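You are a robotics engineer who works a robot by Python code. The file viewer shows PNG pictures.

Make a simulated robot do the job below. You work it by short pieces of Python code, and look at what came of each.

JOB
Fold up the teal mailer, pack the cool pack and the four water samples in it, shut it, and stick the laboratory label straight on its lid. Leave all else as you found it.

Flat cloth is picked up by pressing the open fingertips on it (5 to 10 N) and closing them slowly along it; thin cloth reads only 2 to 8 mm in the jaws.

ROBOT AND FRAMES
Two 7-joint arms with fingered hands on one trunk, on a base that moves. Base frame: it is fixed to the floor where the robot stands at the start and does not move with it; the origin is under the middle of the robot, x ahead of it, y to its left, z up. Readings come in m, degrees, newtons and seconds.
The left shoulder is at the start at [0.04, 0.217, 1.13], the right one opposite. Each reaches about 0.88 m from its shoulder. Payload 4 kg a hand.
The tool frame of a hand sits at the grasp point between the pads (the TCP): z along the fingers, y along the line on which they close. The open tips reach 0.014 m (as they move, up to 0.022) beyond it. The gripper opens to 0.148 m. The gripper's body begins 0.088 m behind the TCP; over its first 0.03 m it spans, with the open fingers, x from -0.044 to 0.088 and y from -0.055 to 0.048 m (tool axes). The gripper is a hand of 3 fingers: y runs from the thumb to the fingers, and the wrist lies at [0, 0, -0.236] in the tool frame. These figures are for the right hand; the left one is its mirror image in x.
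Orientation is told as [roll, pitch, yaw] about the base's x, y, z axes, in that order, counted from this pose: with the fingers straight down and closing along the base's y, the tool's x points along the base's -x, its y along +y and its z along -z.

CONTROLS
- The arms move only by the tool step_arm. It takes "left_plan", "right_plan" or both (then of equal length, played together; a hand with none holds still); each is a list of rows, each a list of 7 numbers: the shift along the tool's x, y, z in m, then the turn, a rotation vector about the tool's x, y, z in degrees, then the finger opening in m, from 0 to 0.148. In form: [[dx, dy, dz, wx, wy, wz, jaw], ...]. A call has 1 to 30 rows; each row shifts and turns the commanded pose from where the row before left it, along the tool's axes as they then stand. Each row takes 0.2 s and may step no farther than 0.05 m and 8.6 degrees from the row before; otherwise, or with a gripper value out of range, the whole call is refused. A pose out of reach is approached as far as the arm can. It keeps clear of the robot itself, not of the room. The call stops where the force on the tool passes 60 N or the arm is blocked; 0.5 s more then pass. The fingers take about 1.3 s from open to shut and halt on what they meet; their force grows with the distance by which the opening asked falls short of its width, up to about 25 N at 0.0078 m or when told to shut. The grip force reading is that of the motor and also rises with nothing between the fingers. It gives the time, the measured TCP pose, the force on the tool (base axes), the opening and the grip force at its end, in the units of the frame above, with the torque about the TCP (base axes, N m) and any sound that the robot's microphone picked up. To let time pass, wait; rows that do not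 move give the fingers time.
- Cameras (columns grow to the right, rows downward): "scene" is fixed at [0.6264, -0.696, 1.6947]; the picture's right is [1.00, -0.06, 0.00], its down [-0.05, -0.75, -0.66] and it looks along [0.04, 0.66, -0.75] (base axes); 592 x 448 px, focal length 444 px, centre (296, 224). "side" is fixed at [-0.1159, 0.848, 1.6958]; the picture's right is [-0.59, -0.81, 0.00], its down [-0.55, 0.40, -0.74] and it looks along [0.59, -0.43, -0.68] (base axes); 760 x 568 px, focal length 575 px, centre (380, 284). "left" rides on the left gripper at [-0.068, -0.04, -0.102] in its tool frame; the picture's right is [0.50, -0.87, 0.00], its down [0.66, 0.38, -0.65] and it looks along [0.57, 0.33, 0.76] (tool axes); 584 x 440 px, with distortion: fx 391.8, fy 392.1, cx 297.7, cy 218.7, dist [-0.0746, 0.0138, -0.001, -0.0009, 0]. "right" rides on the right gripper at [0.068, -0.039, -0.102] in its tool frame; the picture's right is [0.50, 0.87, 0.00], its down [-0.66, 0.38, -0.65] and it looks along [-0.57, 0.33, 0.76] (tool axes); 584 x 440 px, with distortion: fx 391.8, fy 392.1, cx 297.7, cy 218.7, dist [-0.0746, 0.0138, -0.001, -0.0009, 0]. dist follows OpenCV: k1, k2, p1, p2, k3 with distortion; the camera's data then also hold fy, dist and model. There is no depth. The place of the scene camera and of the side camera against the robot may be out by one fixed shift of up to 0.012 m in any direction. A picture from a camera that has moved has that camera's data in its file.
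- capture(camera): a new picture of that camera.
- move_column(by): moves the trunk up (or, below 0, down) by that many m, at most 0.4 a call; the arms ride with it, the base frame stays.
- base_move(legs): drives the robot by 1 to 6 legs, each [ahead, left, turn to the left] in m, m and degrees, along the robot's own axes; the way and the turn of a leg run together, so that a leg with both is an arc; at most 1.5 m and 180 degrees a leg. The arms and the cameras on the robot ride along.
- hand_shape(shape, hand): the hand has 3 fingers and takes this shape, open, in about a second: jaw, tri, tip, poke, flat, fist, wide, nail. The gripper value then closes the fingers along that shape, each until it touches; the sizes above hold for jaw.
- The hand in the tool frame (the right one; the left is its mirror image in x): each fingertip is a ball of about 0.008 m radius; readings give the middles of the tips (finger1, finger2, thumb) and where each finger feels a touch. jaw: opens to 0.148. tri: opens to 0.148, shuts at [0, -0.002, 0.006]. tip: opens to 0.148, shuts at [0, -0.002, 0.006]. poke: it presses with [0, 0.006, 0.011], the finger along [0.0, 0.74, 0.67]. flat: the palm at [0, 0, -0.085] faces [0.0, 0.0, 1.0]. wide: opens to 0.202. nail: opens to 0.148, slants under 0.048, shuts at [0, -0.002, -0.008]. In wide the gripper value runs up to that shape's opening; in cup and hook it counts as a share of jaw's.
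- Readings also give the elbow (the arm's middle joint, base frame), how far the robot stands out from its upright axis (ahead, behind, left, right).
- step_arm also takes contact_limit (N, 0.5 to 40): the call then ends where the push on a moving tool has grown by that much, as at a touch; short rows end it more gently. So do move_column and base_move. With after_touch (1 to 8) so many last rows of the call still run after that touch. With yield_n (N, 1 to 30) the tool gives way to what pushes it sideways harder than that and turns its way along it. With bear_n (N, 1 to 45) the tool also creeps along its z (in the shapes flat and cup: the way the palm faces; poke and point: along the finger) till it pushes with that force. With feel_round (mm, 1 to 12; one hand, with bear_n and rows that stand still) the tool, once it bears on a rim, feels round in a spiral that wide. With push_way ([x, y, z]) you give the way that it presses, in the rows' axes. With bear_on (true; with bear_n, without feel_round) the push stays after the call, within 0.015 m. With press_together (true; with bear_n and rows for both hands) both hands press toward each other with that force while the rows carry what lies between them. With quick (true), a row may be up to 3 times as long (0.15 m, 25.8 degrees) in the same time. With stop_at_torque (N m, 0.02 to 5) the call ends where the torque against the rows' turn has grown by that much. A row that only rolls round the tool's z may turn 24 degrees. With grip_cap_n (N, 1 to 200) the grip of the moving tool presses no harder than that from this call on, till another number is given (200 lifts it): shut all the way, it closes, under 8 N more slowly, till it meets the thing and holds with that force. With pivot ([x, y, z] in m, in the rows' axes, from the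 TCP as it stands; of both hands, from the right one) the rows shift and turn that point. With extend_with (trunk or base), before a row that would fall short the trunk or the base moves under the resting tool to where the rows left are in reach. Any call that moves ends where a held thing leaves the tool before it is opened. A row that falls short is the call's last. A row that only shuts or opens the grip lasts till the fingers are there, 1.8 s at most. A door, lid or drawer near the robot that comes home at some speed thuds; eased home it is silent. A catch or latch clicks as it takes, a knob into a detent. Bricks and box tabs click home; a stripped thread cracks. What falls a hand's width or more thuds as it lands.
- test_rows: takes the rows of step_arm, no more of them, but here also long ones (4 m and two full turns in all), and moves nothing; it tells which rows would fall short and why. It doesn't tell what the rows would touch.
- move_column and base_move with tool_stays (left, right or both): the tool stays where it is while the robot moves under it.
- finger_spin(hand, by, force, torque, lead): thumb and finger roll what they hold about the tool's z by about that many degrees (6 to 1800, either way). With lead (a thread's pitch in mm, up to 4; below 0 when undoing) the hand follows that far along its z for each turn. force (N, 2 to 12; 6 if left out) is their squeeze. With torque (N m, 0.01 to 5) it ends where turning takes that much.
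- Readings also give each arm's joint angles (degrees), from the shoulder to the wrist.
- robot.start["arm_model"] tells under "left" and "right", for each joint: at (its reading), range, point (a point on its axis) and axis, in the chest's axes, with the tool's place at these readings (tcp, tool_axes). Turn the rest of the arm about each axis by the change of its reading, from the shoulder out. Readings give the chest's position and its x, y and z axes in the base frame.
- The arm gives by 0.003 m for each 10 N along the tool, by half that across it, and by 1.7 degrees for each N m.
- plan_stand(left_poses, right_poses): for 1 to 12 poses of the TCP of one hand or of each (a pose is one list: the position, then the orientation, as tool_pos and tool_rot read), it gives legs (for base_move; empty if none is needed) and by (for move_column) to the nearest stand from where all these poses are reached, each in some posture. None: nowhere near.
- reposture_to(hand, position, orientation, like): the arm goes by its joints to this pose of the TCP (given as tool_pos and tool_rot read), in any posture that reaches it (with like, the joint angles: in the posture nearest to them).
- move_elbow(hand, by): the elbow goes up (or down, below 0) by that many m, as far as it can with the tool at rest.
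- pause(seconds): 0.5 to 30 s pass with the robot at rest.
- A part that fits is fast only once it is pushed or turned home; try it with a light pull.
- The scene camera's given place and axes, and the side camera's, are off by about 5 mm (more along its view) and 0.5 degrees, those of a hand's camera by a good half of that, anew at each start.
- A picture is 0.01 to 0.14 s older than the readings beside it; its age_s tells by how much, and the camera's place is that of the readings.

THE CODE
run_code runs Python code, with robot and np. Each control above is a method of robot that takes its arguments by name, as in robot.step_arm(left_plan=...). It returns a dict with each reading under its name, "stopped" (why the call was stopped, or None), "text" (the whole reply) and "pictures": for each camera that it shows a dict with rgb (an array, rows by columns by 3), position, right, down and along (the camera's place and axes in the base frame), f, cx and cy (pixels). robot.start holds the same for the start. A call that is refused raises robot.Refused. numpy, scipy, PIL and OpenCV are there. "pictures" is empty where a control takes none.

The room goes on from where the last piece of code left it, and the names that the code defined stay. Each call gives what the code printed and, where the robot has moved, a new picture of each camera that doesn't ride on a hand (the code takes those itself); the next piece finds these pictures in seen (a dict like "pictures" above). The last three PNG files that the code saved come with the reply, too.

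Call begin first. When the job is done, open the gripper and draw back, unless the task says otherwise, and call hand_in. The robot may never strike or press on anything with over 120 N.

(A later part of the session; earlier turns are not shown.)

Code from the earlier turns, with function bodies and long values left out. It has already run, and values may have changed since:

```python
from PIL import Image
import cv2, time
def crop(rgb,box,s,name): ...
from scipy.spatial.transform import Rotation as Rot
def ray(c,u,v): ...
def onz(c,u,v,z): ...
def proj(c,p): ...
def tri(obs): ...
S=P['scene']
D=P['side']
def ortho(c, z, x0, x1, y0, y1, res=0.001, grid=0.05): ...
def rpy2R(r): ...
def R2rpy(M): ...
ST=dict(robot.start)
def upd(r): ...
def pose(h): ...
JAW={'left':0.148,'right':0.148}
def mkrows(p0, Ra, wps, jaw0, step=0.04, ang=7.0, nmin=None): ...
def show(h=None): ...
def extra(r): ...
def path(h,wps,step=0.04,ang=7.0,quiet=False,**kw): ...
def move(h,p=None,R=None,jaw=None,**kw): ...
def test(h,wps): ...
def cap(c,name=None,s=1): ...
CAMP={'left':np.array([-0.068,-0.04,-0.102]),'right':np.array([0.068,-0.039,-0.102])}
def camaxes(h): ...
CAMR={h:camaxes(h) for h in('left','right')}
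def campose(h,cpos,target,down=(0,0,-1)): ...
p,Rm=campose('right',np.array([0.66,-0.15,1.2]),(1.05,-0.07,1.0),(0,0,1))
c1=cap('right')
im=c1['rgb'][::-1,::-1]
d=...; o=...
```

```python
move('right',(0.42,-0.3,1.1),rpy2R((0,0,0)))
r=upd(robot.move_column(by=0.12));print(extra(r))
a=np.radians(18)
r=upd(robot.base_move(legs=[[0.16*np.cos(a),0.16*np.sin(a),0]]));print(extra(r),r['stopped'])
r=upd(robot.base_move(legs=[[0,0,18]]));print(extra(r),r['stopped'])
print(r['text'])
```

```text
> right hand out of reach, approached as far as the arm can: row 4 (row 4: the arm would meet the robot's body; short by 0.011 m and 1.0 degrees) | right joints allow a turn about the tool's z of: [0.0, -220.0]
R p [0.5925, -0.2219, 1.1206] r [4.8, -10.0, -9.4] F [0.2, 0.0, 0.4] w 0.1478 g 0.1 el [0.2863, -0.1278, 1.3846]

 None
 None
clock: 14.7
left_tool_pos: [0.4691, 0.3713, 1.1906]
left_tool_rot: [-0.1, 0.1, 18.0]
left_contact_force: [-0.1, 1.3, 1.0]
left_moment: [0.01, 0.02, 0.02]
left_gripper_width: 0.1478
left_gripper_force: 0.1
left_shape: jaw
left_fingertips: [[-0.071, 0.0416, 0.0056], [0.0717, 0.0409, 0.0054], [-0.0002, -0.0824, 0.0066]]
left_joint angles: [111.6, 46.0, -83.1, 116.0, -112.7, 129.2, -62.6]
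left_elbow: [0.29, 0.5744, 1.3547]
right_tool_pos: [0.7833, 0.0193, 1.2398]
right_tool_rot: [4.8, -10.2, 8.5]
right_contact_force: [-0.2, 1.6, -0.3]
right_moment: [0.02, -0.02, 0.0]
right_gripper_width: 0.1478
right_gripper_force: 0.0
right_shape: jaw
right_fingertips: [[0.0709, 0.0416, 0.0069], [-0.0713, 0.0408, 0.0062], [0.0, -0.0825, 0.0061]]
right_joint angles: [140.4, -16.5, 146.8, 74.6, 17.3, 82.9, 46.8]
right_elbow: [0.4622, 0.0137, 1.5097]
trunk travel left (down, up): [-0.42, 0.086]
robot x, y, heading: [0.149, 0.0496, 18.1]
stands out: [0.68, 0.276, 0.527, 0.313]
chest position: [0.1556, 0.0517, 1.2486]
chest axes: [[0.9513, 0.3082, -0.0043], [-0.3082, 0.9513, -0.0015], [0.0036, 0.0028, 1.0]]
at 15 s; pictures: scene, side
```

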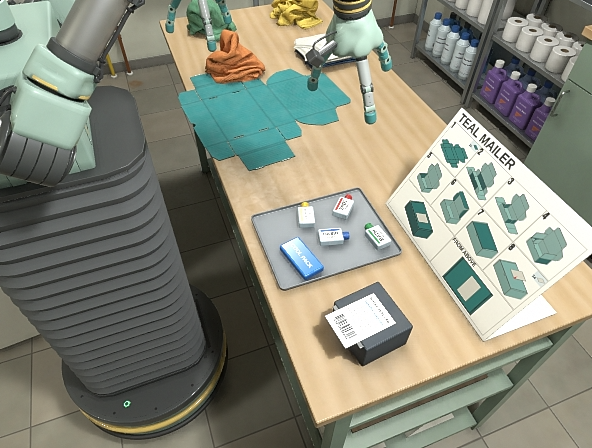

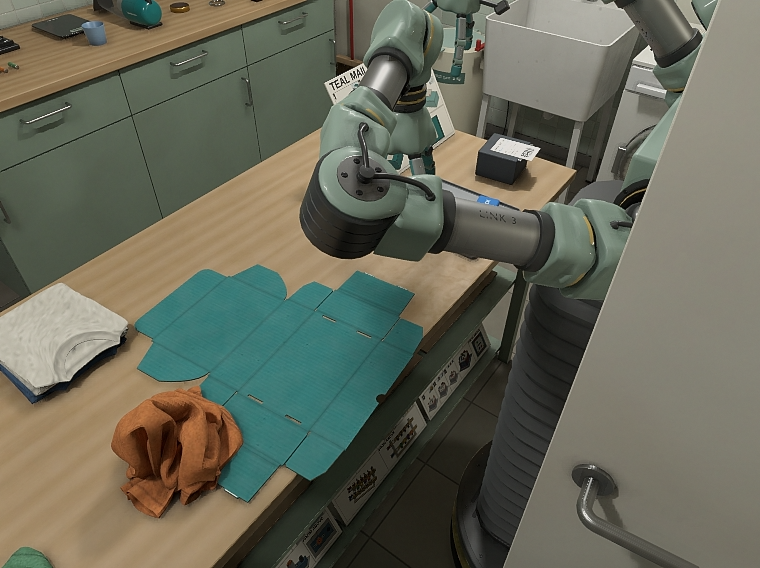

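```python
TH=18.0
RT=Rot.from_euler('z',TH,degrees=True).as_matrix()   # table frame -> base
def toT(p): return RT.T@np.array(p,float)
def toB(p): return RT@np.array(p,float)
def pose(h): return toT(ST[h+'_tool_pos']),RT.T@rpy2R(ST[h+'_tool_rot'])
def camT(c):
    c=dict(c)
    for k in('position','right','down','along'): c[k]=toT(c[k])
    return c
def cap(c,name=None,s=1):
    d=camT(robot.capture(camera=c)['pictures'][c])
    if name:
        im=Image.fromarray(d['rgb']); im=im.resize((int(im.width*s),int(im.height*s)),Image.LANCZOS); im.save(name)
    return d
def show(h=None):
    for k in ([h] if h else ['left','right']):
        p,Rm=pose(k)
        print(k[0].upper(),'p',p.round(4),'r',R2rpy(Rm).round(1),'F',toT(ST[k+'_contact_force']).round(1),'w',ST[k+'_gripper_width'],'g',ST[k+'_gripper_force'],'el',toT(ST[k+'_elbow']).round(2),'q',np.round(ST[k+'_joint angles']).astype(int))
AM=robot.start['arm_model']
def chest():
    A=np.array(ST['chest axes']).T   # columns = axes?
    return toT(ST['chest position']),RT.T@A
def fk(h,q,ch=None):
    m=AM[h];Rm=np.eye(3);t=np.zeros(3);pts=[]
    for i in range(7):
        a=np.array(m['axis'][i]);pt=np.array(m['point'][i]);pts.append(Rm@pt+t)
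        Ri=Rot.from_rotvec(a/np.linalg.norm(a)*np.radians(q[i]-m['at'][i])).as_matrix()
        t=Rm@(pt-Ri@pt)+t;Rm=Rm@Ri
    c,A=ch or chest()
    return c+A@(Rm@np.array(m['tcp'])+t),A@Rm@np.array(m['tool_axes']).T,[c+A@x for x in pts]
print(ST['chest axes'],chest())
for h in('left','right'):
    p,Rm,pts=fk(h,ST[h+'_joint angles']);print(p,R2rpy(Rm),pts[3]);show(h)
```

```text
[[0.9513, 0.3082, -0.0043], [-0.3082, 0.9513, -0.0015], [0.0036, 0.0028, 1.0]] (array([0.164 , 0.0011, 1.2486]), array([[ 1.    ,  0.0009,  0.0043],
       [-0.0009,  1.    ,  0.0016],
       [-0.0043, -0.0015,  1.    ]]))
[0.5558 0.2093 1.1924] [-0.0946 -0.0786  0.1756] [0.4539 0.4591 1.3535]
L p [0.5609 0.2082 1.1906] r [-0.1  0.1 -0. ] F [0.3 1.3 1. ] w 0.1478 g 0.1 el [0.45 0.46 1.35] q [ 112   46  -83  116 -113  129  -63]
[ 0.7457 -0.2226  1.2447] [  4.882  -10.4073  -9.4761] [ 0.4445 -0.1278  1.5071]
R p [ 0.7509 -0.2237  1.2398] r [  4.8 -10.2  -9.5] F [ 0.3  1.6 -0.3] w 0.1478 g 0.0 el [ 0.44 -0.13  1.51] q [140 -16 147  75  17  83  47]
at 15 s; pictures: none, as the robot has not moved
```

```python
from scipy.optimize import least_squares
def ik(h,p,Rm,q0,w=0.0005,ch=None,elbow=None):
    rg=np.array(AM[h]['range'],float);ch=ch or chest()
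    def res(q):
        pp,RR,pts=fk(h,q,ch)
        r=[(pp-p)*10,Rot.from_matrix(RR.T@Rm).as_rotvec()*2,(q-q0)*w/10]
        if elbow is not None: r.append((pts[3]-elbow)*0.1)
        return np.concatenate(r)
    q0=np.array(q0,float)
    s=least_squares(res,np.clip(q0,rg[:,0]+2.1,rg[:,1]-2.1),bounds=(rg[:,0]+2,rg[:,1]-2),x_scale=30)
    pp,RR,pts=fk(h,s.x,ch)
    return s.x,np.linalg.norm(pp-p),np.degrees(np.linalg.norm(Rot.from_matrix(RR.T@Rm).as_rotvec())),pts[3]
def repost(h,p,Rm,like=None):
    kw={} if like is None else {'like':[float(x) for x in like]}
    r=upd(robot.reposture_to(hand=h,position=[float(x) for x in toB(p)],orientation=[float(x) for x in R2rpy(RT@Rm)],**kw))
    print(extra(r),r['stopped']);show(h);return r
for yaw in (0,90,-90,180):
    print(yaw,ik('right',np.array([0.6,-0.2,1.17]),rpy2R((0,0,yaw)),[111.6,45.9,83,116,112,129,62+yaw*0]))
for yaw in (0,90,-90,180):
    print(yaw,ik('left',np.array([0.6,0.2,1.17]),rpy2R((0,0,yaw)),[111.6,45.9,-83,116,-112,129,-62+yaw*0]))
```

```text
0 (array([108.0497,   1.1494,  96.0669, 142.    ,   2.2784, 162.    , 170.    ]), np.float64(0.18142952174399726), np.float64(78.79083460585453), array([ 0.5465, -0.2532,  1.3597]))
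90 (array([105.5749, -21.    ,  83.4854, 123.4937,   5.0432, 162.    , 170.    ]), np.float64(0.11092064580127796), np.float64(30.50788278006884), array([ 0.5368, -0.113 ,  1.3473]))
-90 (array([144.4226, -21.    , 145.    , 103.2473,  21.589 ,  82.6523, 110.955 ]), np.float64(0.028081396748164098), np.float64(9.129868883978697), array([ 0.4209, -0.1009,  1.5177]))
180 (array([143.1114, -21.    , 137.2284, 114.9592,  37.6458,  83.4174, 170.    ]), np.float64(0.03667987852709504), np.float64(20.784327642059562), array([ 0.4256, -0.1039,  1.515 ]))
0 (array([ 108.8724,   42.4114,  -86.5214,  108.4544, -115.638 ,  125.6155,  -65.9562]), np.float64(7.637503564373776e-08), np.float64(2.1489204042773417e-05), array([0.4731, 0.4413, 1.3444]))
90 (array([  98.3074,   40.862 ,  -71.3545,  108.4656, -132.1557,  143.3568,   14.8065]), np.float64(4.4406217447893304e-07), np.float64(0.00019740248701181776), array([0.4898, 0.4345, 1.301 ]))
-90 (array([ 114.2912,   42.3762,  -94.2211,  108.441 , -108.9998,  118.1525, -153.3269]), np.float64(5.858998281670824e-07), np.float64(0.0002594130541770726), array([0.4646, 0.4412, 1.3662]))
180 (array([  91.5918,   38.5937,  -61.367 ,  108.4586, -150.9288,  161.9997,   90.6237]), np.float64(8.724812940812133e-07), np.float64(0.00037110112604614784), array([0.5008, 0.4242, 1.2717]))
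at 15 s; pictures: none, as the robot has not moved
```

```python
rng=np.random.default_rng(0)
def iks(h,p,Rm,elbow=None,n=14,ch=None):
    rg=np.array(AM[h]['range'],float);out=[]
    for i in range(n):
        q0=rg[:,0]+(rg[:,1]-rg[:,0])*rng.uniform(0.15,0.85,7)
        q,e,a,el=ik(h,p,Rm,q0,w=1e-5,elbow=elbow,ch=ch)
        if e<0.003 and a<1 and not any(np.abs(q-o[0]).max()<8 for o in out): out.append((q,el,np.minimum(q-rg[:,0],rg[:,1]-q).min()))
    return out
t=time.time()
for o in iks('right',np.array([0.6,-0.2,1.17]),rpy2R((0,0,0)),elbow=np.array([0.47,-0.44,1.34])): print(o)
print()
for o in iks('left',np.array([0.6,0.2,1.17]),rpy2R((0,0,0)),elbow=np.array([0.47,0.44,1.34])): print(o)
print(time.time()-t)
```

```text
(array([ 107.8947,   42.4838,  -85.2184,  108.4431, -116.7461,  126.7626,  113.3747]), array([ 0.4734, -0.4406,  1.3413]), np.float64(35.55685781127852))
(array([ -64.    ,  137.5986,   83.2806,  108.4591, -106.9091,  115.7071,  117.1897]), array([ 0.4608, -0.4402,  1.3738]), np.float64(2.0000000000393072))
(array([ 107.8967,   42.476 ,  -85.2307,  108.4239,  153.1212, -126.7485,   23.2405]), array([ 0.4735, -0.4406,  1.3413]), np.float64(10.878756124712424))

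(array([ 138.0817,   34.7612, -129.7582,  108.4572,  150.3108,  -87.0729,  170.    ]), array([0.4229, 0.4066, 1.4692]), np.float64(2.0000000000001705))
(array([ -64.    ,  137.7483,   83.3696,  108.4491, -107.0309,  115.9351,  -62.6814]), array([0.4619, 0.4407, 1.373 ]), np.float64(2.000000717416995))
(array([ 108.168 ,   42.3755,  -85.5201,  108.4547, -116.557 ,  126.6367,  -66.374 ]), array([0.4742, 0.4411, 1.3416]), np.float64(35.545264146599735))
4.959449291229248
at 15 s; pictures: none, as the robot has not moved
```

```python
q,e,a,el=ik('right',np.array([0.6,-0.2,1.2]),rpy2R((0,0,90)),[108,42,-85,108,-116,127,20],elbow=np.array([0.47,-0.44,1.36]));print(q,e,a,el)
r=repost('right',np.array([0.6,-0.2,1.2]),rpy2R((0,0,90)),q)
```

```text
[ 111.6573   41.5454  -85.3318  105.5441 -115.826   130.0953   20.0995] 3.698359270170571e-07 0.00012776237072684613 [ 0.4702 -0.4358  1.3604]
Traceback (most recent call last):
  File "code13", line 3, in <module>
    r=repost('right',np.array([0.6,-0.2,1.2]),rpy2R((0,0,90)),q)
  File "code11", line 16, in repost
    r=upd(robot.reposture_to(hand=h,position=[float(x) for x in toB(p)],orientation=[float(x) for x in R2rpy(RT@Rm)],**kw))
          ~~~~~~~~~~~~~~~~~~^^^^^^^^^^^^^^^^^^^^^^^^^^^^^^^^^^^^^^^^^^^^^^^^^^^^^^^^^^^^^^^^^^^^^^^^^^^^^^^^^^^^^^^^^^^^^^
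Refused: it found no way there; nothing moved
at 15 s; pictures: scene, side
```

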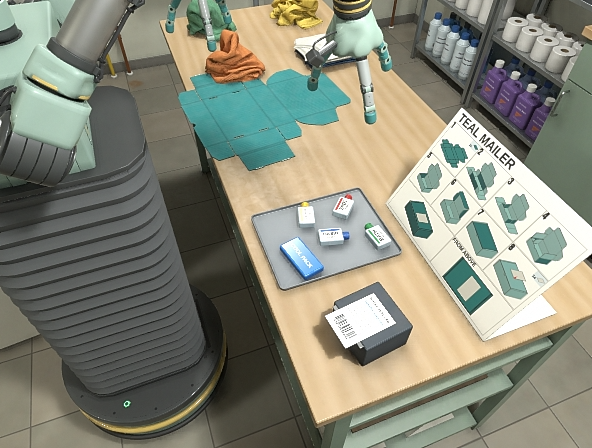

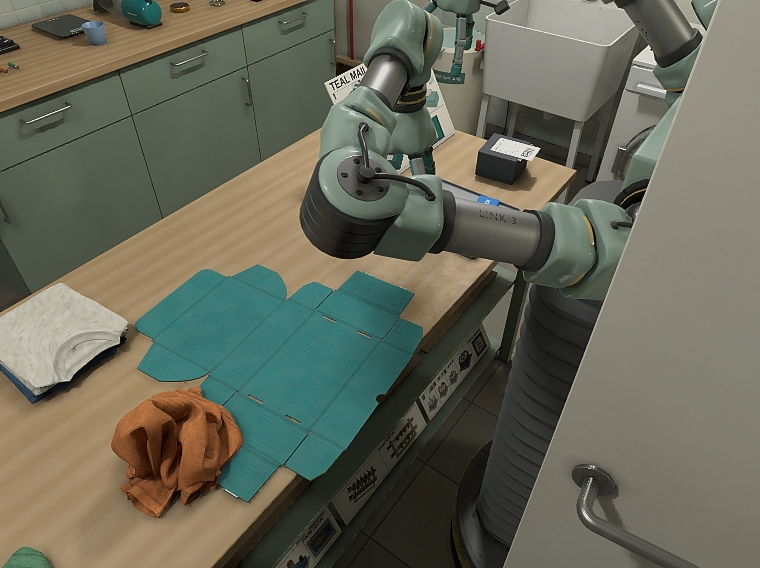

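```python
q0=np.array(ST['right_joint angles']);q1=q.copy()
qm=np.array([80,20,20,70,-50,100,33.])
W=[q0+(qm-q0)*s for s in (0.33,0.66,1)]+[qm+(q1-qm)*s for s in(0.33,0.66,1)]
for w in W:
    p,Rm,pts=fk('right',w);print(w.round(),p.round(2),Rm[:,2].round(2),pts[3].round(2),pts[5].round(2))
```

```text
[120.  -4. 105.  73.  -5.  89.  42.] [ 0.57 -0.57  1.25] [-0.41 -0.47 -0.78] [ 0.52 -0.22  1.43] [ 0.66 -0.46  1.44]
[101.   8.  63.  72. -27.  94.  38.] [ 0.39 -0.61  1.47] [-0.94 -0.33  0.03] [ 0.55 -0.29  1.33] [ 0.61 -0.53  1.46]
[ 80.  20.  20.  70. -50. 100.  33.] [ 0.51 -0.37  1.59] [-0.63  0.44  0.64] [ 0.54 -0.35  1.22] [ 0.66 -0.47  1.44]
[ 90.  27. -15.  82. -72. 110.  29.] [ 0.52 -0.13  1.53] [-0.44  0.9  -0.05] [ 0.53 -0.38  1.28] [ 0.62 -0.35  1.54]
[101.  34. -50.  93. -93. 120.  24.] [ 0.57 -0.08  1.36] [-0.13  0.66 -0.74] [ 0.5  -0.4   1.33] [ 0.6  -0.23  1.53]
[ 112.   42.  -85.  106. -116.  130.   20.] [ 0.6 -0.2  1.2] [ 0. -0. -1.] [ 0.47 -0.44  1.36] [ 0.6  -0.2   1.44]
at 15 s; pictures: none, as the robot has not moved
```

```python
qm=np.array([75,22,20,70,-50,70,33.])
W=[q0+(qm-q0)*s for s in (0.25,0.5,0.75,1)]+[qm+(q1-qm)*s for s in(0.25,0.5,0.75,1)]
for w in W:
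    p,Rm,pts=fk('right',w);print(w.round(),p.round(2),Rm[:,2].round(2),pts[3].round(2),pts[5].round(2))
    assert p[2]>1.18
for w in W:
    p,Rm,pts=fk('right',w)
    try: r=repost('right',p,Rm,w)
    except robot.Refused as e: print('ref',e);break
    if r['stopped']: break
```

```text
[124.  -7. 115.  73.   0.  80.  43.] [ 0.63 -0.53  1.23] [-0.21 -0.48 -0.85] [ 0.51 -0.2   1.44] [ 0.68 -0.42  1.43]
[108.   3.  83.  72. -16.  76.  40.] [ 0.46 -0.68  1.37] [-0.72 -0.65 -0.23] [ 0.54 -0.26  1.36] [ 0.63 -0.52  1.42]
[ 91.  12.  52.  71. -33.  73.  36.] [ 0.44 -0.6   1.57] [-0.76 -0.29  0.58] [ 0.55 -0.32  1.28] [ 0.62 -0.54  1.44]
[ 75.  22.  20.  70. -50.  70.  33.] [ 0.62 -0.41  1.61] [-0.19  0.35  0.92] [ 0.53 -0.36  1.19] [ 0.67 -0.49  1.4 ]
[ 84.  27.  -6.  79. -66.  85.  30.] [ 0.59 -0.18  1.59] [-0.22  0.89  0.4 ] [ 0.53 -0.38  1.25] [ 0.64 -0.39  1.5 ]
[ 93.  32. -33.  88. -83. 100.  27.] [ 0.59 -0.07  1.46] [-0.11  0.94 -0.31] [ 0.52 -0.39  1.29] [ 0.62 -0.29  1.53]
[102.  37. -59.  97. -99. 115.  23.] [ 0.61 -0.09  1.31] [ 0.01  0.56 -0.83] [ 0.5  -0.41  1.33] [ 0.6  -0.22  1.5 ]
[ 112.   42.  -85.  106. -116.  130.   20.] [ 0.6 -0.2  1.2] [ 0. -0. -1.] [ 0.47 -0.44  1.36] [ 0.6  -0.2   1.44]
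 None
R p [ 0.6326 -0.5326  1.2283] r [-31.7  -0.9 -25. ] F [0.3 0.  0.7] w 0.1478 g 0.2 el [ 0.5  -0.2   1.45] q [124  -8 114  75   2  79  43]
 None
R p [ 0.4603 -0.6772  1.3672] r [-76.3   9.6 -45.7] F [ 0.3  0.4 -1. ] w 0.1478 g 0.1 el [ 0.54 -0.26  1.38] q [111   2  88  73 -22  75  44]
 None
R p [ 0.4398 -0.6079  1.571 ] r [-125.9    5.7  -73. ] F [ 0.6  0.4 -0.5] w 0.1478 g 0.1 el [ 0.55 -0.28  1.34] q [104   6  72  72 -63  81  51]
 None
R p [ 0.6252 -0.4082  1.6117] r [-168.9  -20.7  -90. ] F [-0.3 -0.2  0.3] w 0.1478 g 0.1 el [ 0.39 -0.49  1.41] q [ 136   51 -145   71   51  132  -55]
ref it found no way there; nothing moved
at 29 s; pictures: scene, side
```

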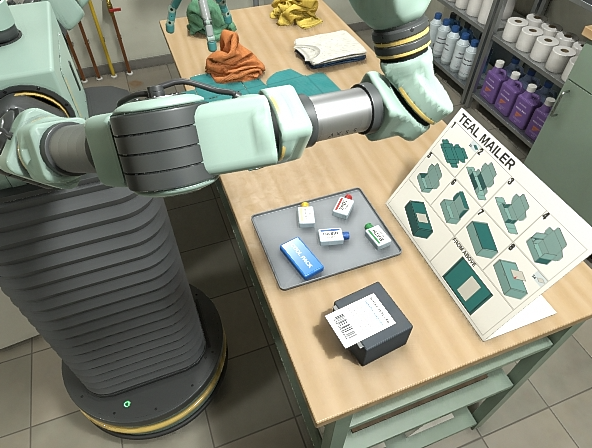

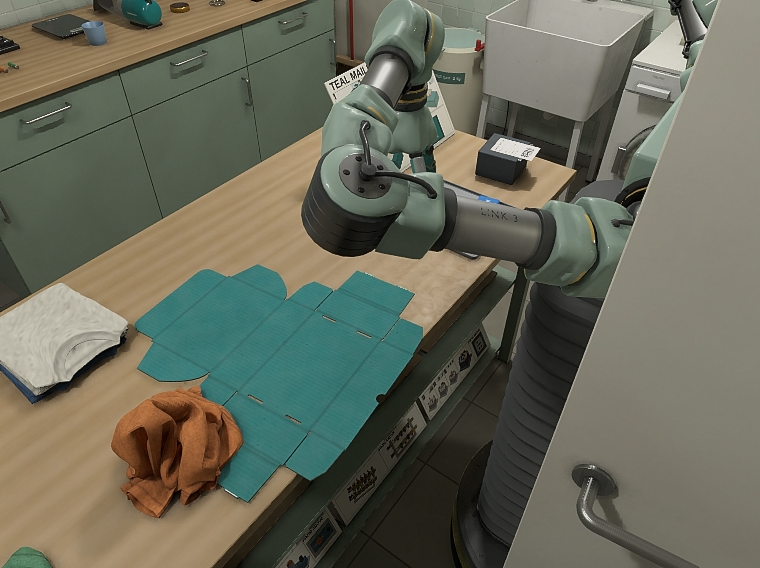

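```python
def hop(h,qt,n=4,zmin=1.15,dry=False):
    q0=np.array(ST[h+'_joint angles'])
    W=[q0+(np.array(qt)-q0)*(i+1)/n for i in range(n)]
    for w in W:
        p,Rm,pts=fk(h,w);print(w.round(),p.round(2),Rm[:,2].round(2),pts[3].round(2),pts[5].round(2))
        assert p[2]>zmin
    if dry: return
    for i in range(n):
        q0=np.array(ST[h+'_joint angles']);w=q0+(np.array(qt)-q0)/(n-i)
        p,Rm,pts=fk(h,w)
        try: r=repost(h,p,Rm,w)
        except robot.Refused as e: print('ref',e);break
        if r['stopped']: break
hop('right',q1,4)
```

```text
[ 130.   48. -130.   80.    9.  131.  -36.] [ 0.56 -0.24  1.52] [-0.51  0.7   0.51] [ 0.41 -0.48  1.4 ] [ 0.68 -0.4   1.4 ]
[ 124.   46. -115.   88.  -33.  131.  -18.] [ 0.49 -0.17  1.38] [-0.77  0.62 -0.13] [ 0.43 -0.46  1.39] [ 0.67 -0.32  1.41]
[ 118.   44. -100.   97.  -74.  130.    1.] [ 0.5  -0.18  1.25] [-0.61  0.28 -0.74] [ 0.45 -0.45  1.38] [ 0.64 -0.25  1.42]
[ 112.   42.  -85.  106. -116.  130.   20.] [ 0.6 -0.2  1.2] [ 0.  0. -1.] [ 0.47 -0.44  1.36] [ 0.6  -0.2   1.44]
 None
R p [ 0.5584 -0.2358  1.5196] r [169.1 -58.8 -41.1] F [ 0.5 -1.2 -0.2] w 0.1478 g 0.0 el [ 0.41 -0.48  1.4 ] q [ 129   50 -126   81   10  127  -33]
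 None
R p [ 0.4859 -0.1701  1.3766] r [ 74.  -59.4  64. ] F [ 1.5 -0.1  0. ] w 0.1478 g 0.1 el [ 0.42 -0.46  1.4 ] q [ 128   46 -120   90  -30  129  -20]
 None
R p [ 0.4927 -0.1862  1.2458] r [ 36.  -23.3  94.7] F [ 0.  -0.3  0.4] w 0.1478 g 0.0 el [ 0.45 -0.45  1.38] q [ 118   45 -100   99  -74  130    2]
 None
R p [ 0.6002 -0.2     1.2011] r [-0.  -0.2 90.3] F [-0.3  0.2  0.2] w 0.1478 g 0.1 el [ 0.46 -0.44  1.37] q [ 113   42  -86  106 -114  129   21]
at 37 s; pictures: scene, side
```

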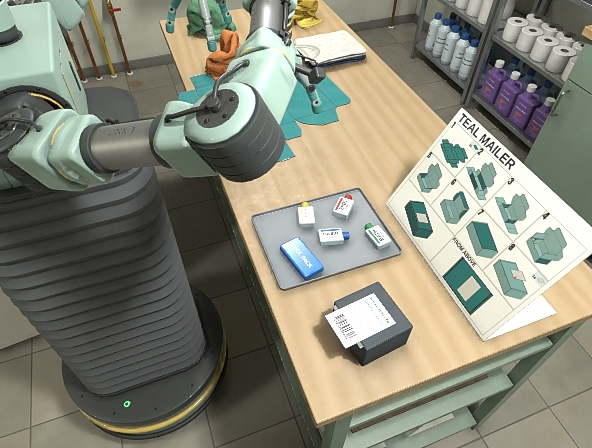

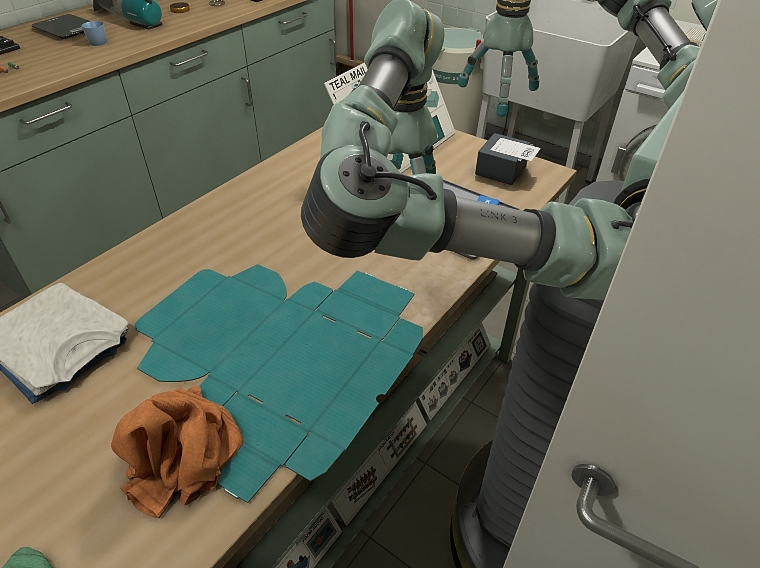

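```python
def shape(h,s):
    r=upd(robot.hand_shape(shape=s,hand=h));JAW[h]=float(min(0.148,ST[h+'_gripper_width']));return r
ims=[]
def snap(t):
    d=cap('side');im=Image.fromarray(d['rgb']).crop((455,0,575,130)).resize((300,325),Image.LANCZOS);a=np.array(im).copy();cv2.putText(a,t,(5,20),0,0.6,(255,0,0),2);ims.append(a)
    print(t,ST['right_gripper_width'],ST['right_fingertips'])
for s,js in [('jaw',[0.06,0.0]),('tip',[0.06,0.0]),('nail',[0.048,0.02,0.0]),('poke',[]),('flat',[]),('fist',[]),('tri',[0.05])]:
    shape('right',s)
    if not js: snap(s)
    for j in js:
        move('right',jaw=j,quiet=True);snap(s+' '+str(j))
while len(ims)%4: ims.append(ims[0]*0)
Image.fromarray(np.vstack([np.hstack(ims[i:i+4]) for i in range(0,len(ims),4)])).save('a.png')
```

```text
jaw 0.06 0.0603 [[0.0321, 0.0196, 0.0057], [-0.032, 0.0191, 0.006], [-0.0002, -0.0383, 0.0058]]
jaw 0.0 0.0 [[0.0048, 0.0031, 0.0065], [-0.005, 0.0028, 0.0069], [0.0007, -0.0055, 0.0057]]
tip 0.06 0.0585 [[0.0321, 0.0193, 0.0064], [-0.0317, 0.0173, 0.0066], [0.0001, -0.0379, 0.0059]]
tip 0.0 0.0 [[0.0049, 0.0041, 0.0072], [-0.0077, 0.0041, 0.0064], [0.0, -0.006, 0.0071]]
nail 0.048 0.0487 [[0.0274, 0.0148, -0.0083], [-0.0269, 0.0164, -0.0092], [0.0001, -0.0317, -0.0081]]
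nail 0.02 0.0185 [[0.0139, 0.008, -0.01], [-0.0144, 0.0084, -0.0091], [0.0001, -0.0184, -0.0095]]
nail 0.0 0.0001 [[0.0054, 0.0032, -0.0085], [-0.0053, 0.0026, -0.0089], [0.0, -0.0054, -0.0089]]
poke 0.0001 [[0.0146, 0.0081, -0.0284], [-0.0149, 0.0079, -0.0298], [0.0006, 0.0018, 0.005]]
flat 0.0001 [[0.0147, 0.0129, 0.0154], [-0.0166, 0.0073, 0.0144], [-0.0005, 0.032, -0.0088]]
fist 0.0001 [[-0.0146, -0.0101, -0.0181], [0.0136, -0.0212, -0.0386], [0.001, 0.0345, -0.0369]]
tri 0.05 0.0478 [[0.0267, 0.0158, 0.0061], [-0.0264, 0.0158, 0.0056], [0.0003, -0.0331, 0.006]]
at 62 s; pictures: scene, side, a.png
```

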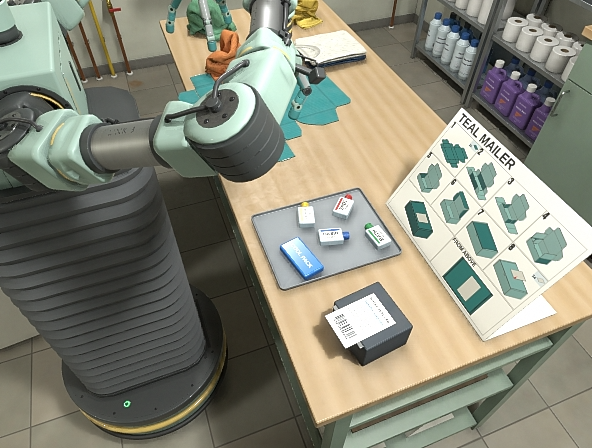

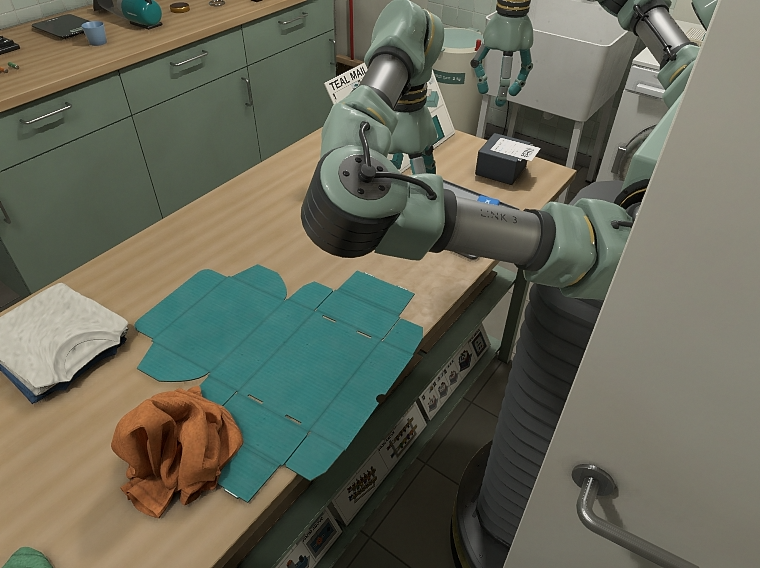

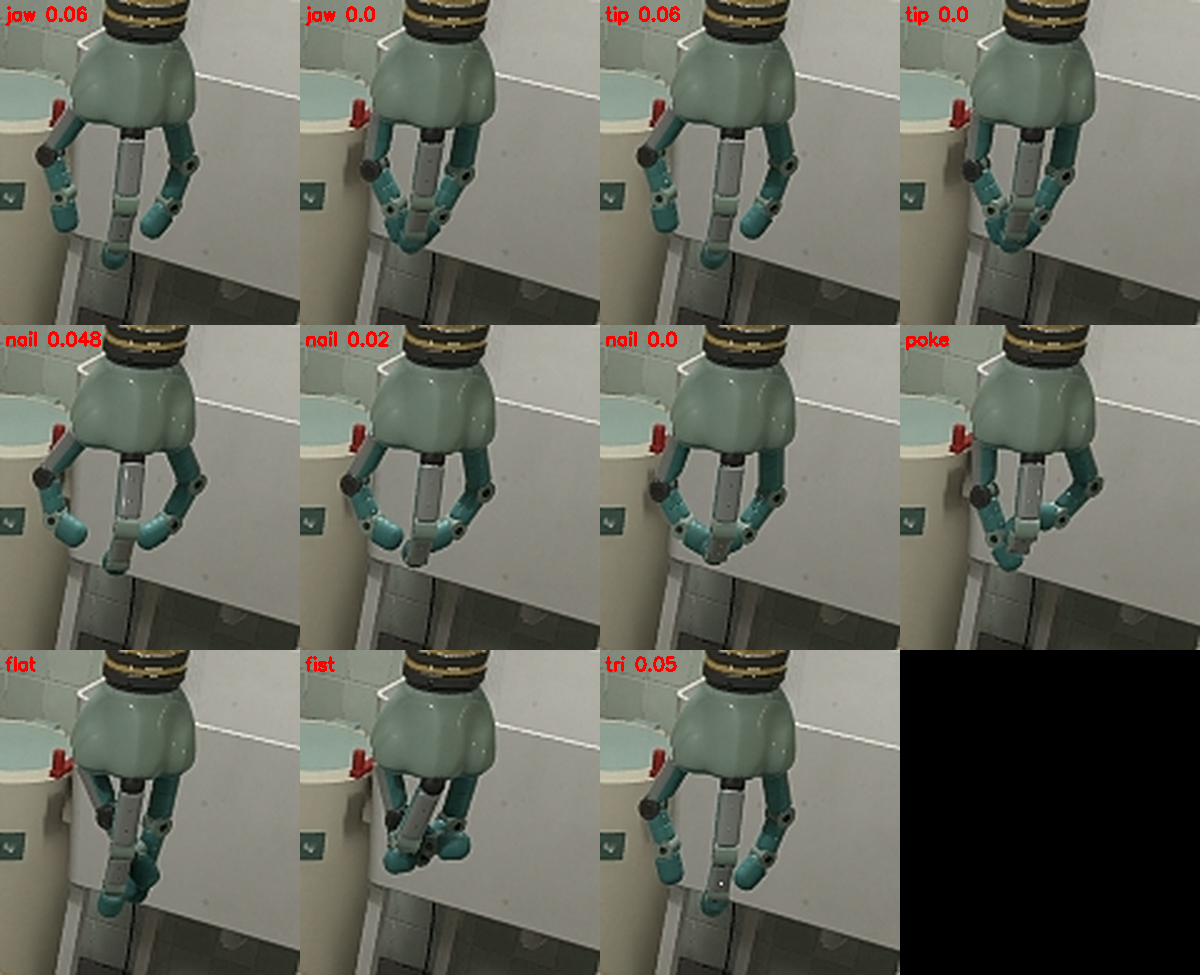

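```python
shape('right','jaw')
move('left',(0.66,0.30,1.15),rpy2R((0,0,-20)))
c=cap('left','a.png',2)
c2=c
Image.fromarray(ortho(camT(D),0.85,0.45,1.1,0.0,0.85,0.0008,0.05)).save('b.png')
```

```text
> left joints allow a turn about the tool's z of: [70.0, -300.0]
L p [0.6595 0.2982 1.1498] r [  0.    0.3 -19.9] F [-0.4  0.2 -0.6] w 0.1478 g 0.0 el [0.44 0.47 1.34] q [ 112   49  -97   95 -117  122 -106]
at 65 s; pictures: scene, side, a.png, b.png
```

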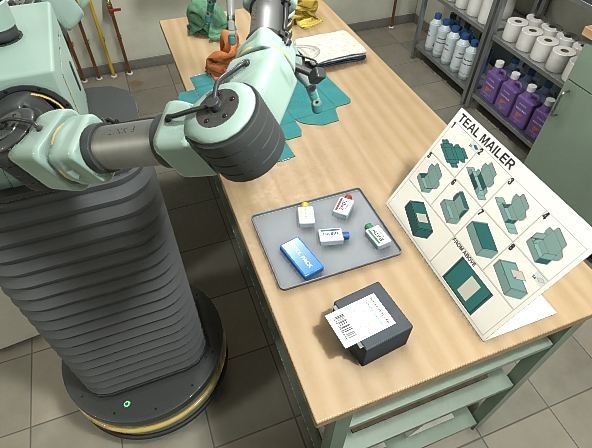

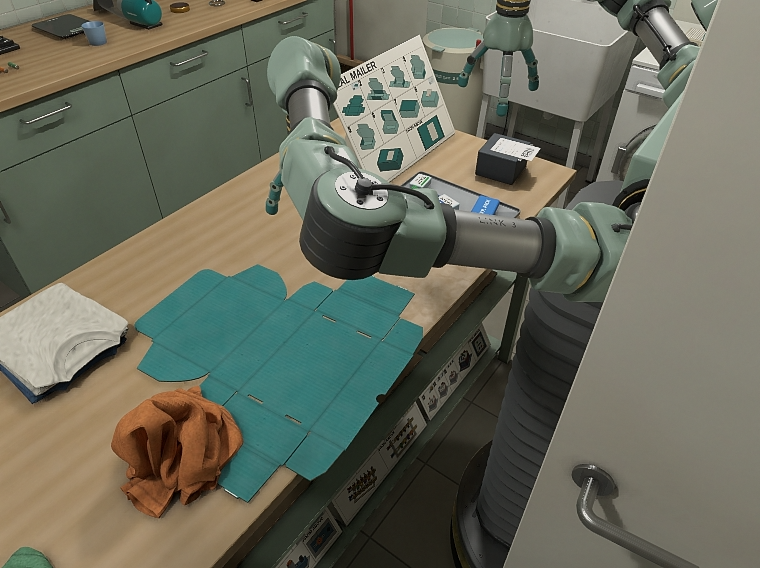

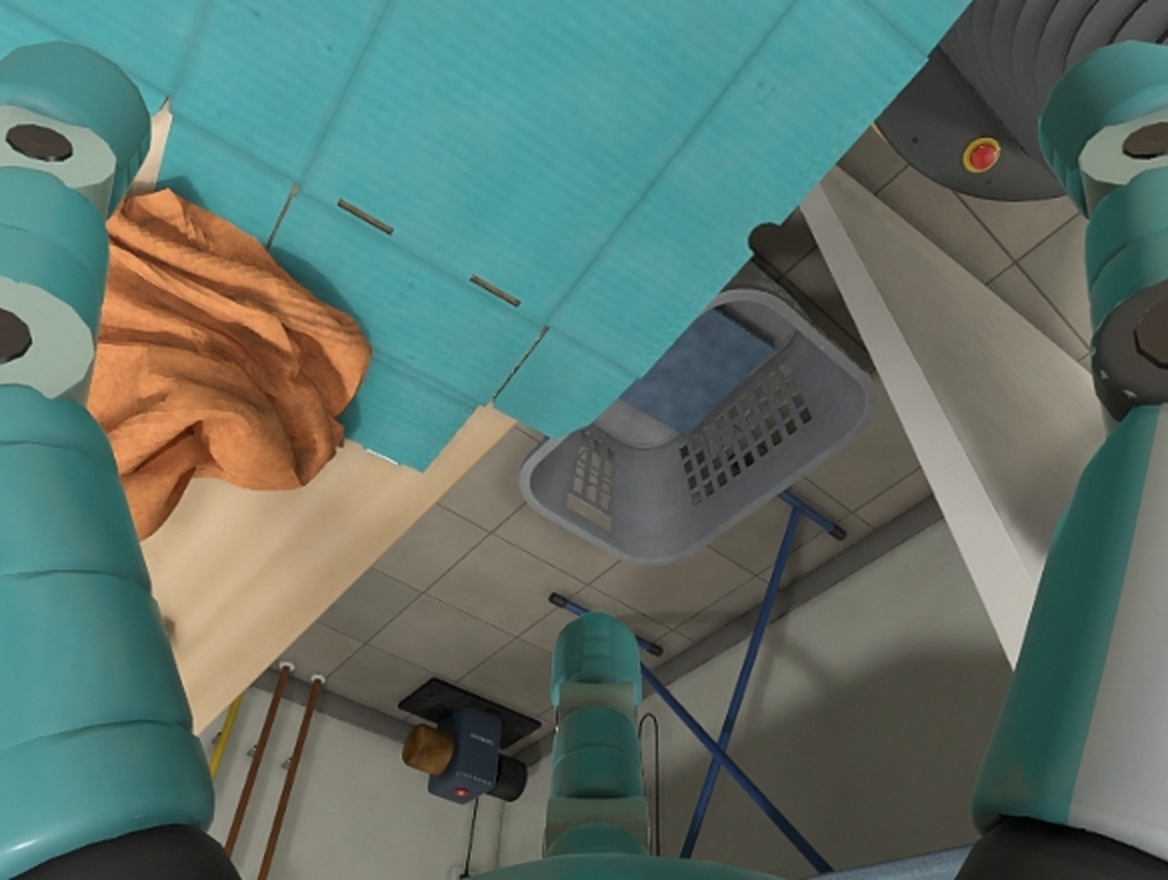

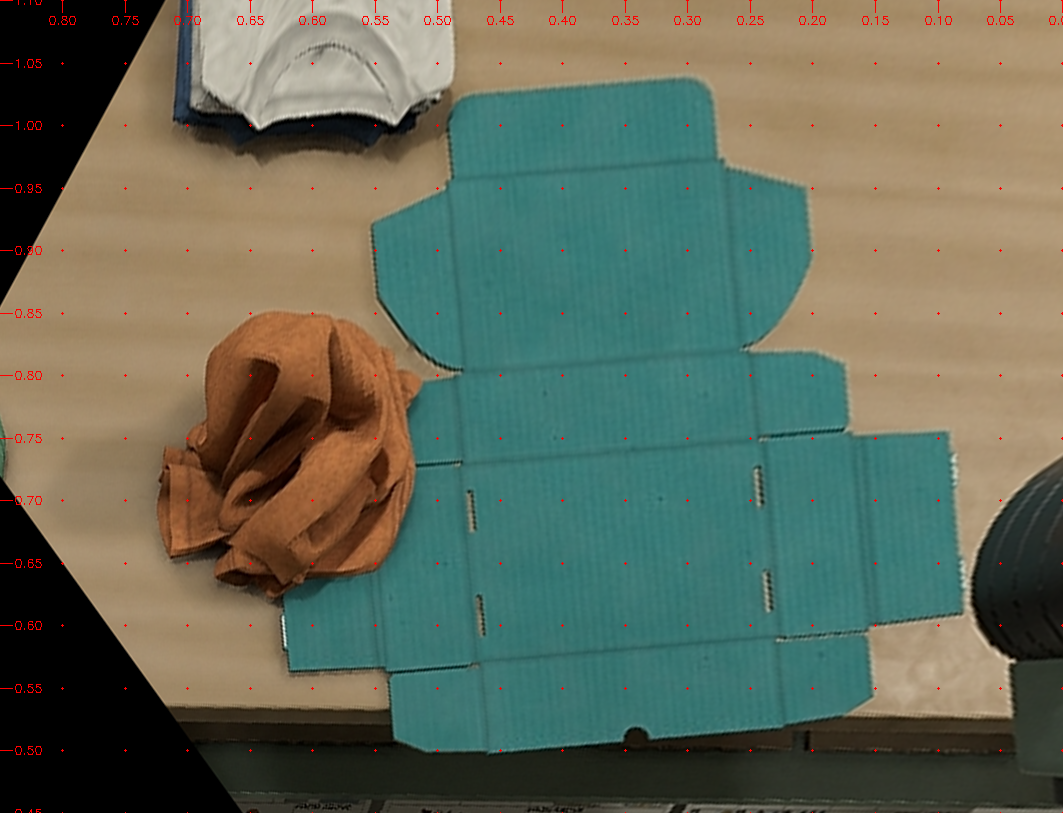

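```python
def predict(h,wps):
    p,Rm=pose(h);q=np.array(ST[h+'_joint angles']);out=[]
    for w in wps:
        q,e,a,el=ik(h,np.array(w[0],float),w[1],q,w=0.002);out.append((q.round(),round(e,3),round(a,1),el.round(2)))
    return out
for dn in [(-1,0,0),(-1,0.6,0),(-1,1.5,0),(0,1,0)]:
    p,Rm=campose('left',np.array([0.70,0.33,1.3]),(0.72,0.35,0.85),dn)
    print(p,R2rpy(Rm),Rm[:,2]);print(test('left',[(p,Rm)]),predict('left',[(p,Rm)]))
```

```text
[0.7125 0.3363 1.1718] [-22.7137 -37.9783  36.8639] [ 0.6859  0.0316 -0.7272]
every row is in reach
left fingertips at the last pose, as now bent (base frame): [[0.583, 0.618, 1.199], [0.519, 0.526, 1.112], [0.627, 0.483, 1.193]] [(array([  95.,   65.,  -77.,  120., -145.,   96.,  -36.]), np.float64(0.0), np.float64(0.0), array([0.38, 0.53, 1.27]))]
[0.7119 0.3327 1.1716] [-20.5079 -37.1909   4.6426] [ 0.5927 -0.3034 -0.7462]
every row is in reach
left fingertips at the last pose, as now bent (base frame): [[0.622, 0.597, 1.2], [0.518, 0.554, 1.113], [0.59, 0.459, 1.191]] [(array([  98.,   71.,  -81.,  109., -112.,   75.,  -73.]), np.float64(0.0), np.float64(0.0), array([0.35, 0.55, 1.27]))]
[0.71   0.3304 1.1714] [-19.3376 -35.9283 -21.3043] [ 0.3955 -0.5097 -0.7641]
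every row is in reach
left fingertips at the last pose, as now bent (base frame): [[0.643, 0.567, 1.199], [0.528, 0.574, 1.115], [0.555, 0.456, 1.189]] [(array([  96.,   67.,  -80.,   93.,  -93.,   83., -116.]), np.float64(0.0), np.float64(0.0), array([0.36, 0.54, 1.27]))]
[0.7063 0.3289 1.1712] [-19.0366 -33.8619 -55.0693] [ 0.0341 -0.6187 -0.7851]
every row is in reach
left fingertips at the last pose, as now bent (base frame): [[0.646, 0.519, 1.196], [0.553, 0.59, 1.116], [0.511, 0.476, 1.189]] [(array([  99.,   56.,  -85.,   67.,  -90.,  112., -170.]), np.float64(0.001), np.float64(0.4), array([0.43, 0.5 , 1.29]))]
at 65 s; pictures: scene, side
```

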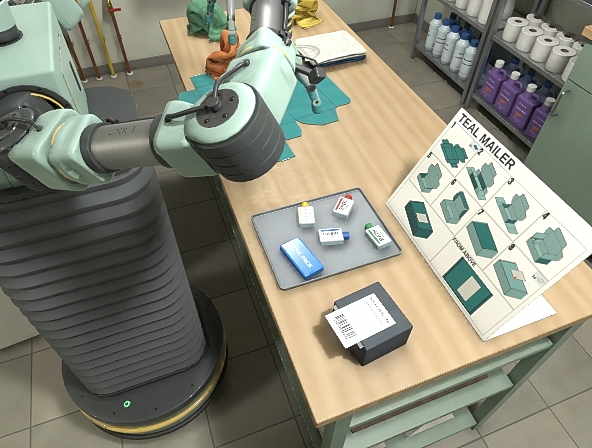

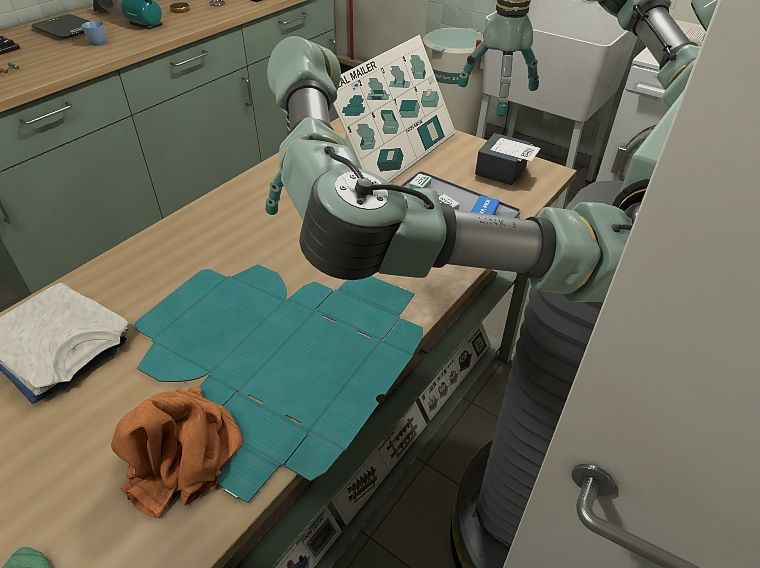

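```python
r=upd(robot.base_move(legs=[[0.045,0,0]]));print(extra(r),r['stopped'],toT(ST['chest position']))
def doorgap():
    p,Rm,pts=fk('left',ST['left_joint angles']);a=pts[1][:2];b=toT(ST['left_elbow'])[:2];d=np.array([0.207,0.378])
    t=np.clip((d-a)@(b-a)/((b-a)@(b-a)),0,1);return round(float(np.linalg.norm(a+t*(b-a)-d)),3)
p,Rm=campose('left',np.array([0.76,0.33,1.33]),(0.75,0.35,0.85),(-1,0,0))
print(predict('left',[(p,Rm)]))
move('left',p,Rm);print(doorgap())
c3=cap('left','a.png',2)
Image.fromarray(ortho(c3,0.85,0.45,1.1,0.0,0.7,0.0006,0.05)).save('b.png')
```

```text
None [0.2078 0.0005 1.2474]
[(array([ 100.,   62.,  -77.,  113., -141.,  102.,  -42.]), np.float64(0.0), np.float64(0.0), array([0.44, 0.52, 1.29]))]
  > left joints allow a turn about the tool's z of: [140.0, -230.0]
L p [0.7649 0.3369 1.2004] r [-20.3 -34.8  35.5] F [-0.4 -0.7  0. ] w 0.1478 g 0.1 el [0.43 0.53 1.3 ] q [ 103   63  -80  114 -139  101  -41]
0.115
at 69 s; pictures: scene, side, a.png, b.png
```

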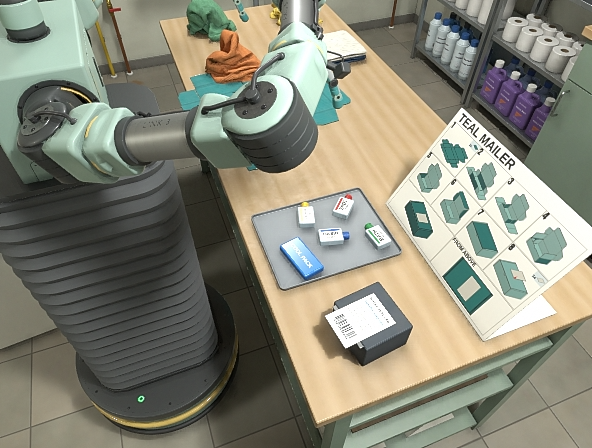

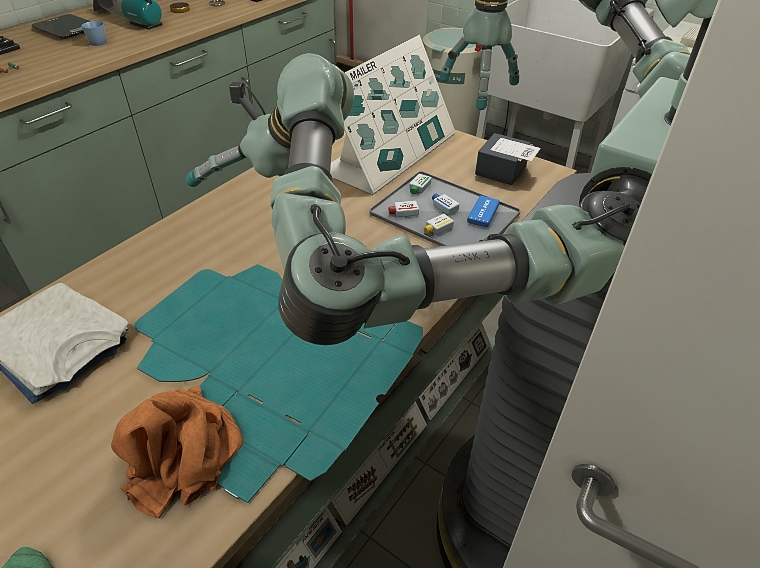

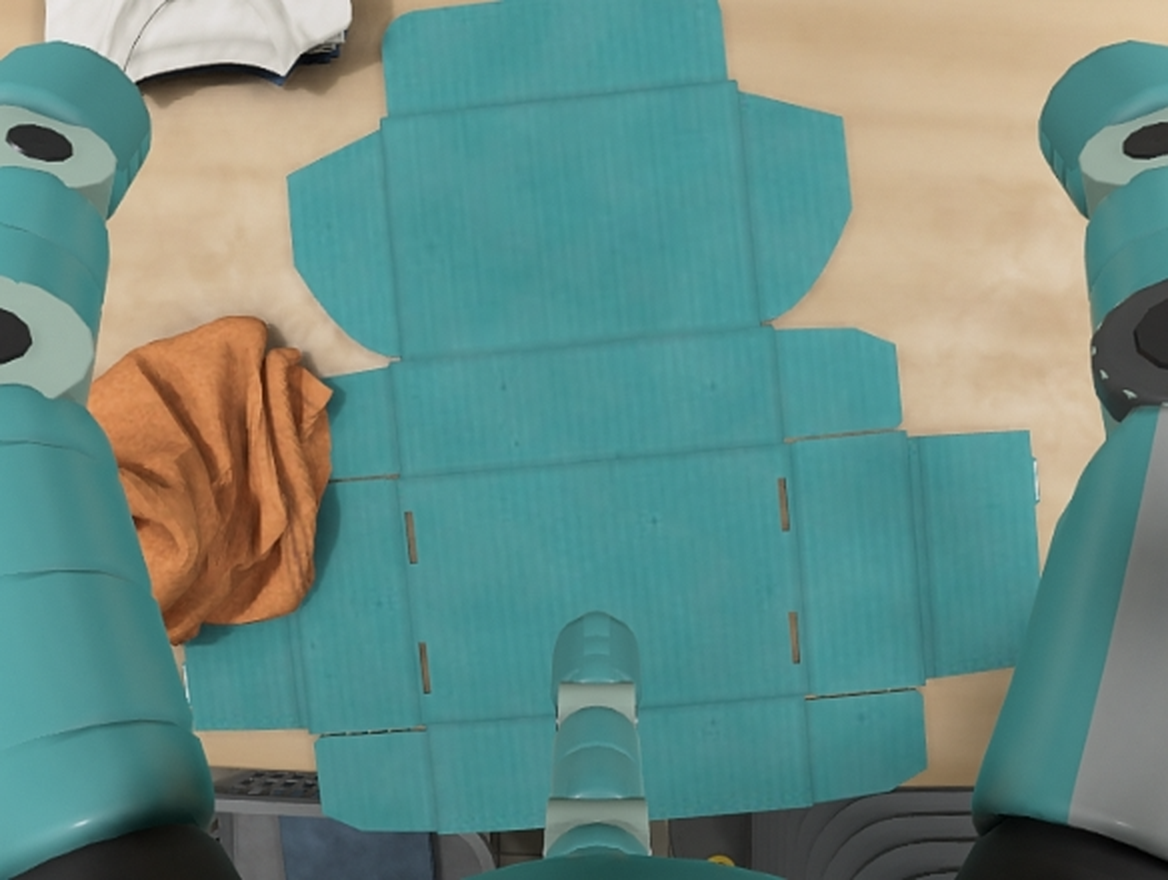

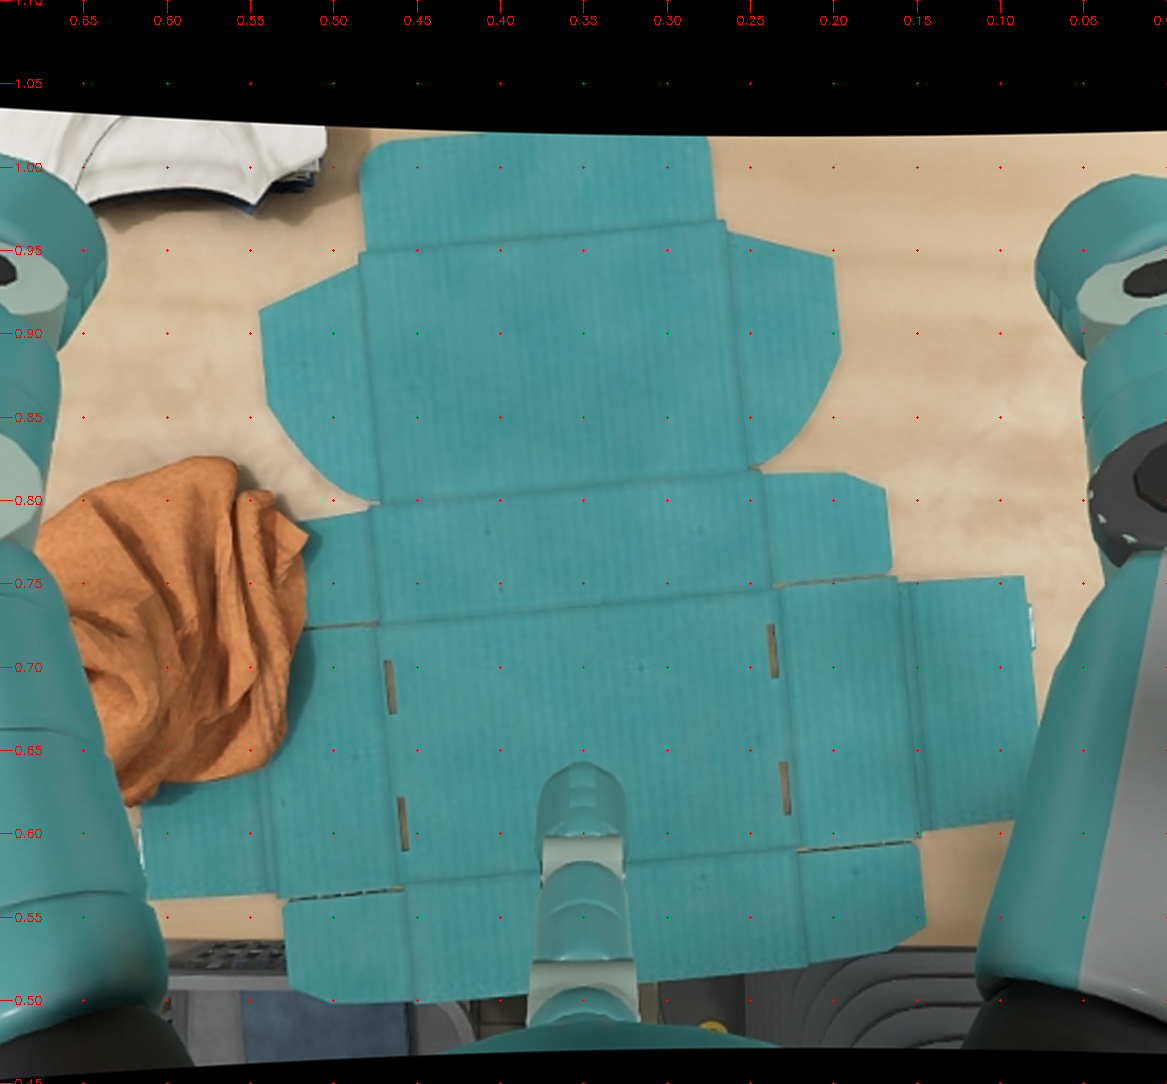

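```python
def Rz(d): return Rot.from_euler('z',d,degrees=True).as_matrix()
def Rx(d): return Rot.from_euler('x',d,degrees=True).as_matrix()
def Ry(d): return Rot.from_euler('y',d,degrees=True).as_matrix()
def camIn(c,o,yaw):
    c=dict(c);Rm=Rz(yaw).T
    c['position']=Rm@(np.array(c['position'])-np.array([o[0],o[1],0]))
    for k in('right','down','along'): c[k]=Rm@c[k]
    return c
cb=camIn(c3,(0.6575,0.347),5.1)
Image.fromarray(ortho(cb,0.85,-0.17,0.39,-0.3,0.3,0.0005,0.05)).save('a.png')
```

```text
at 69 s; pictures: a.png
```

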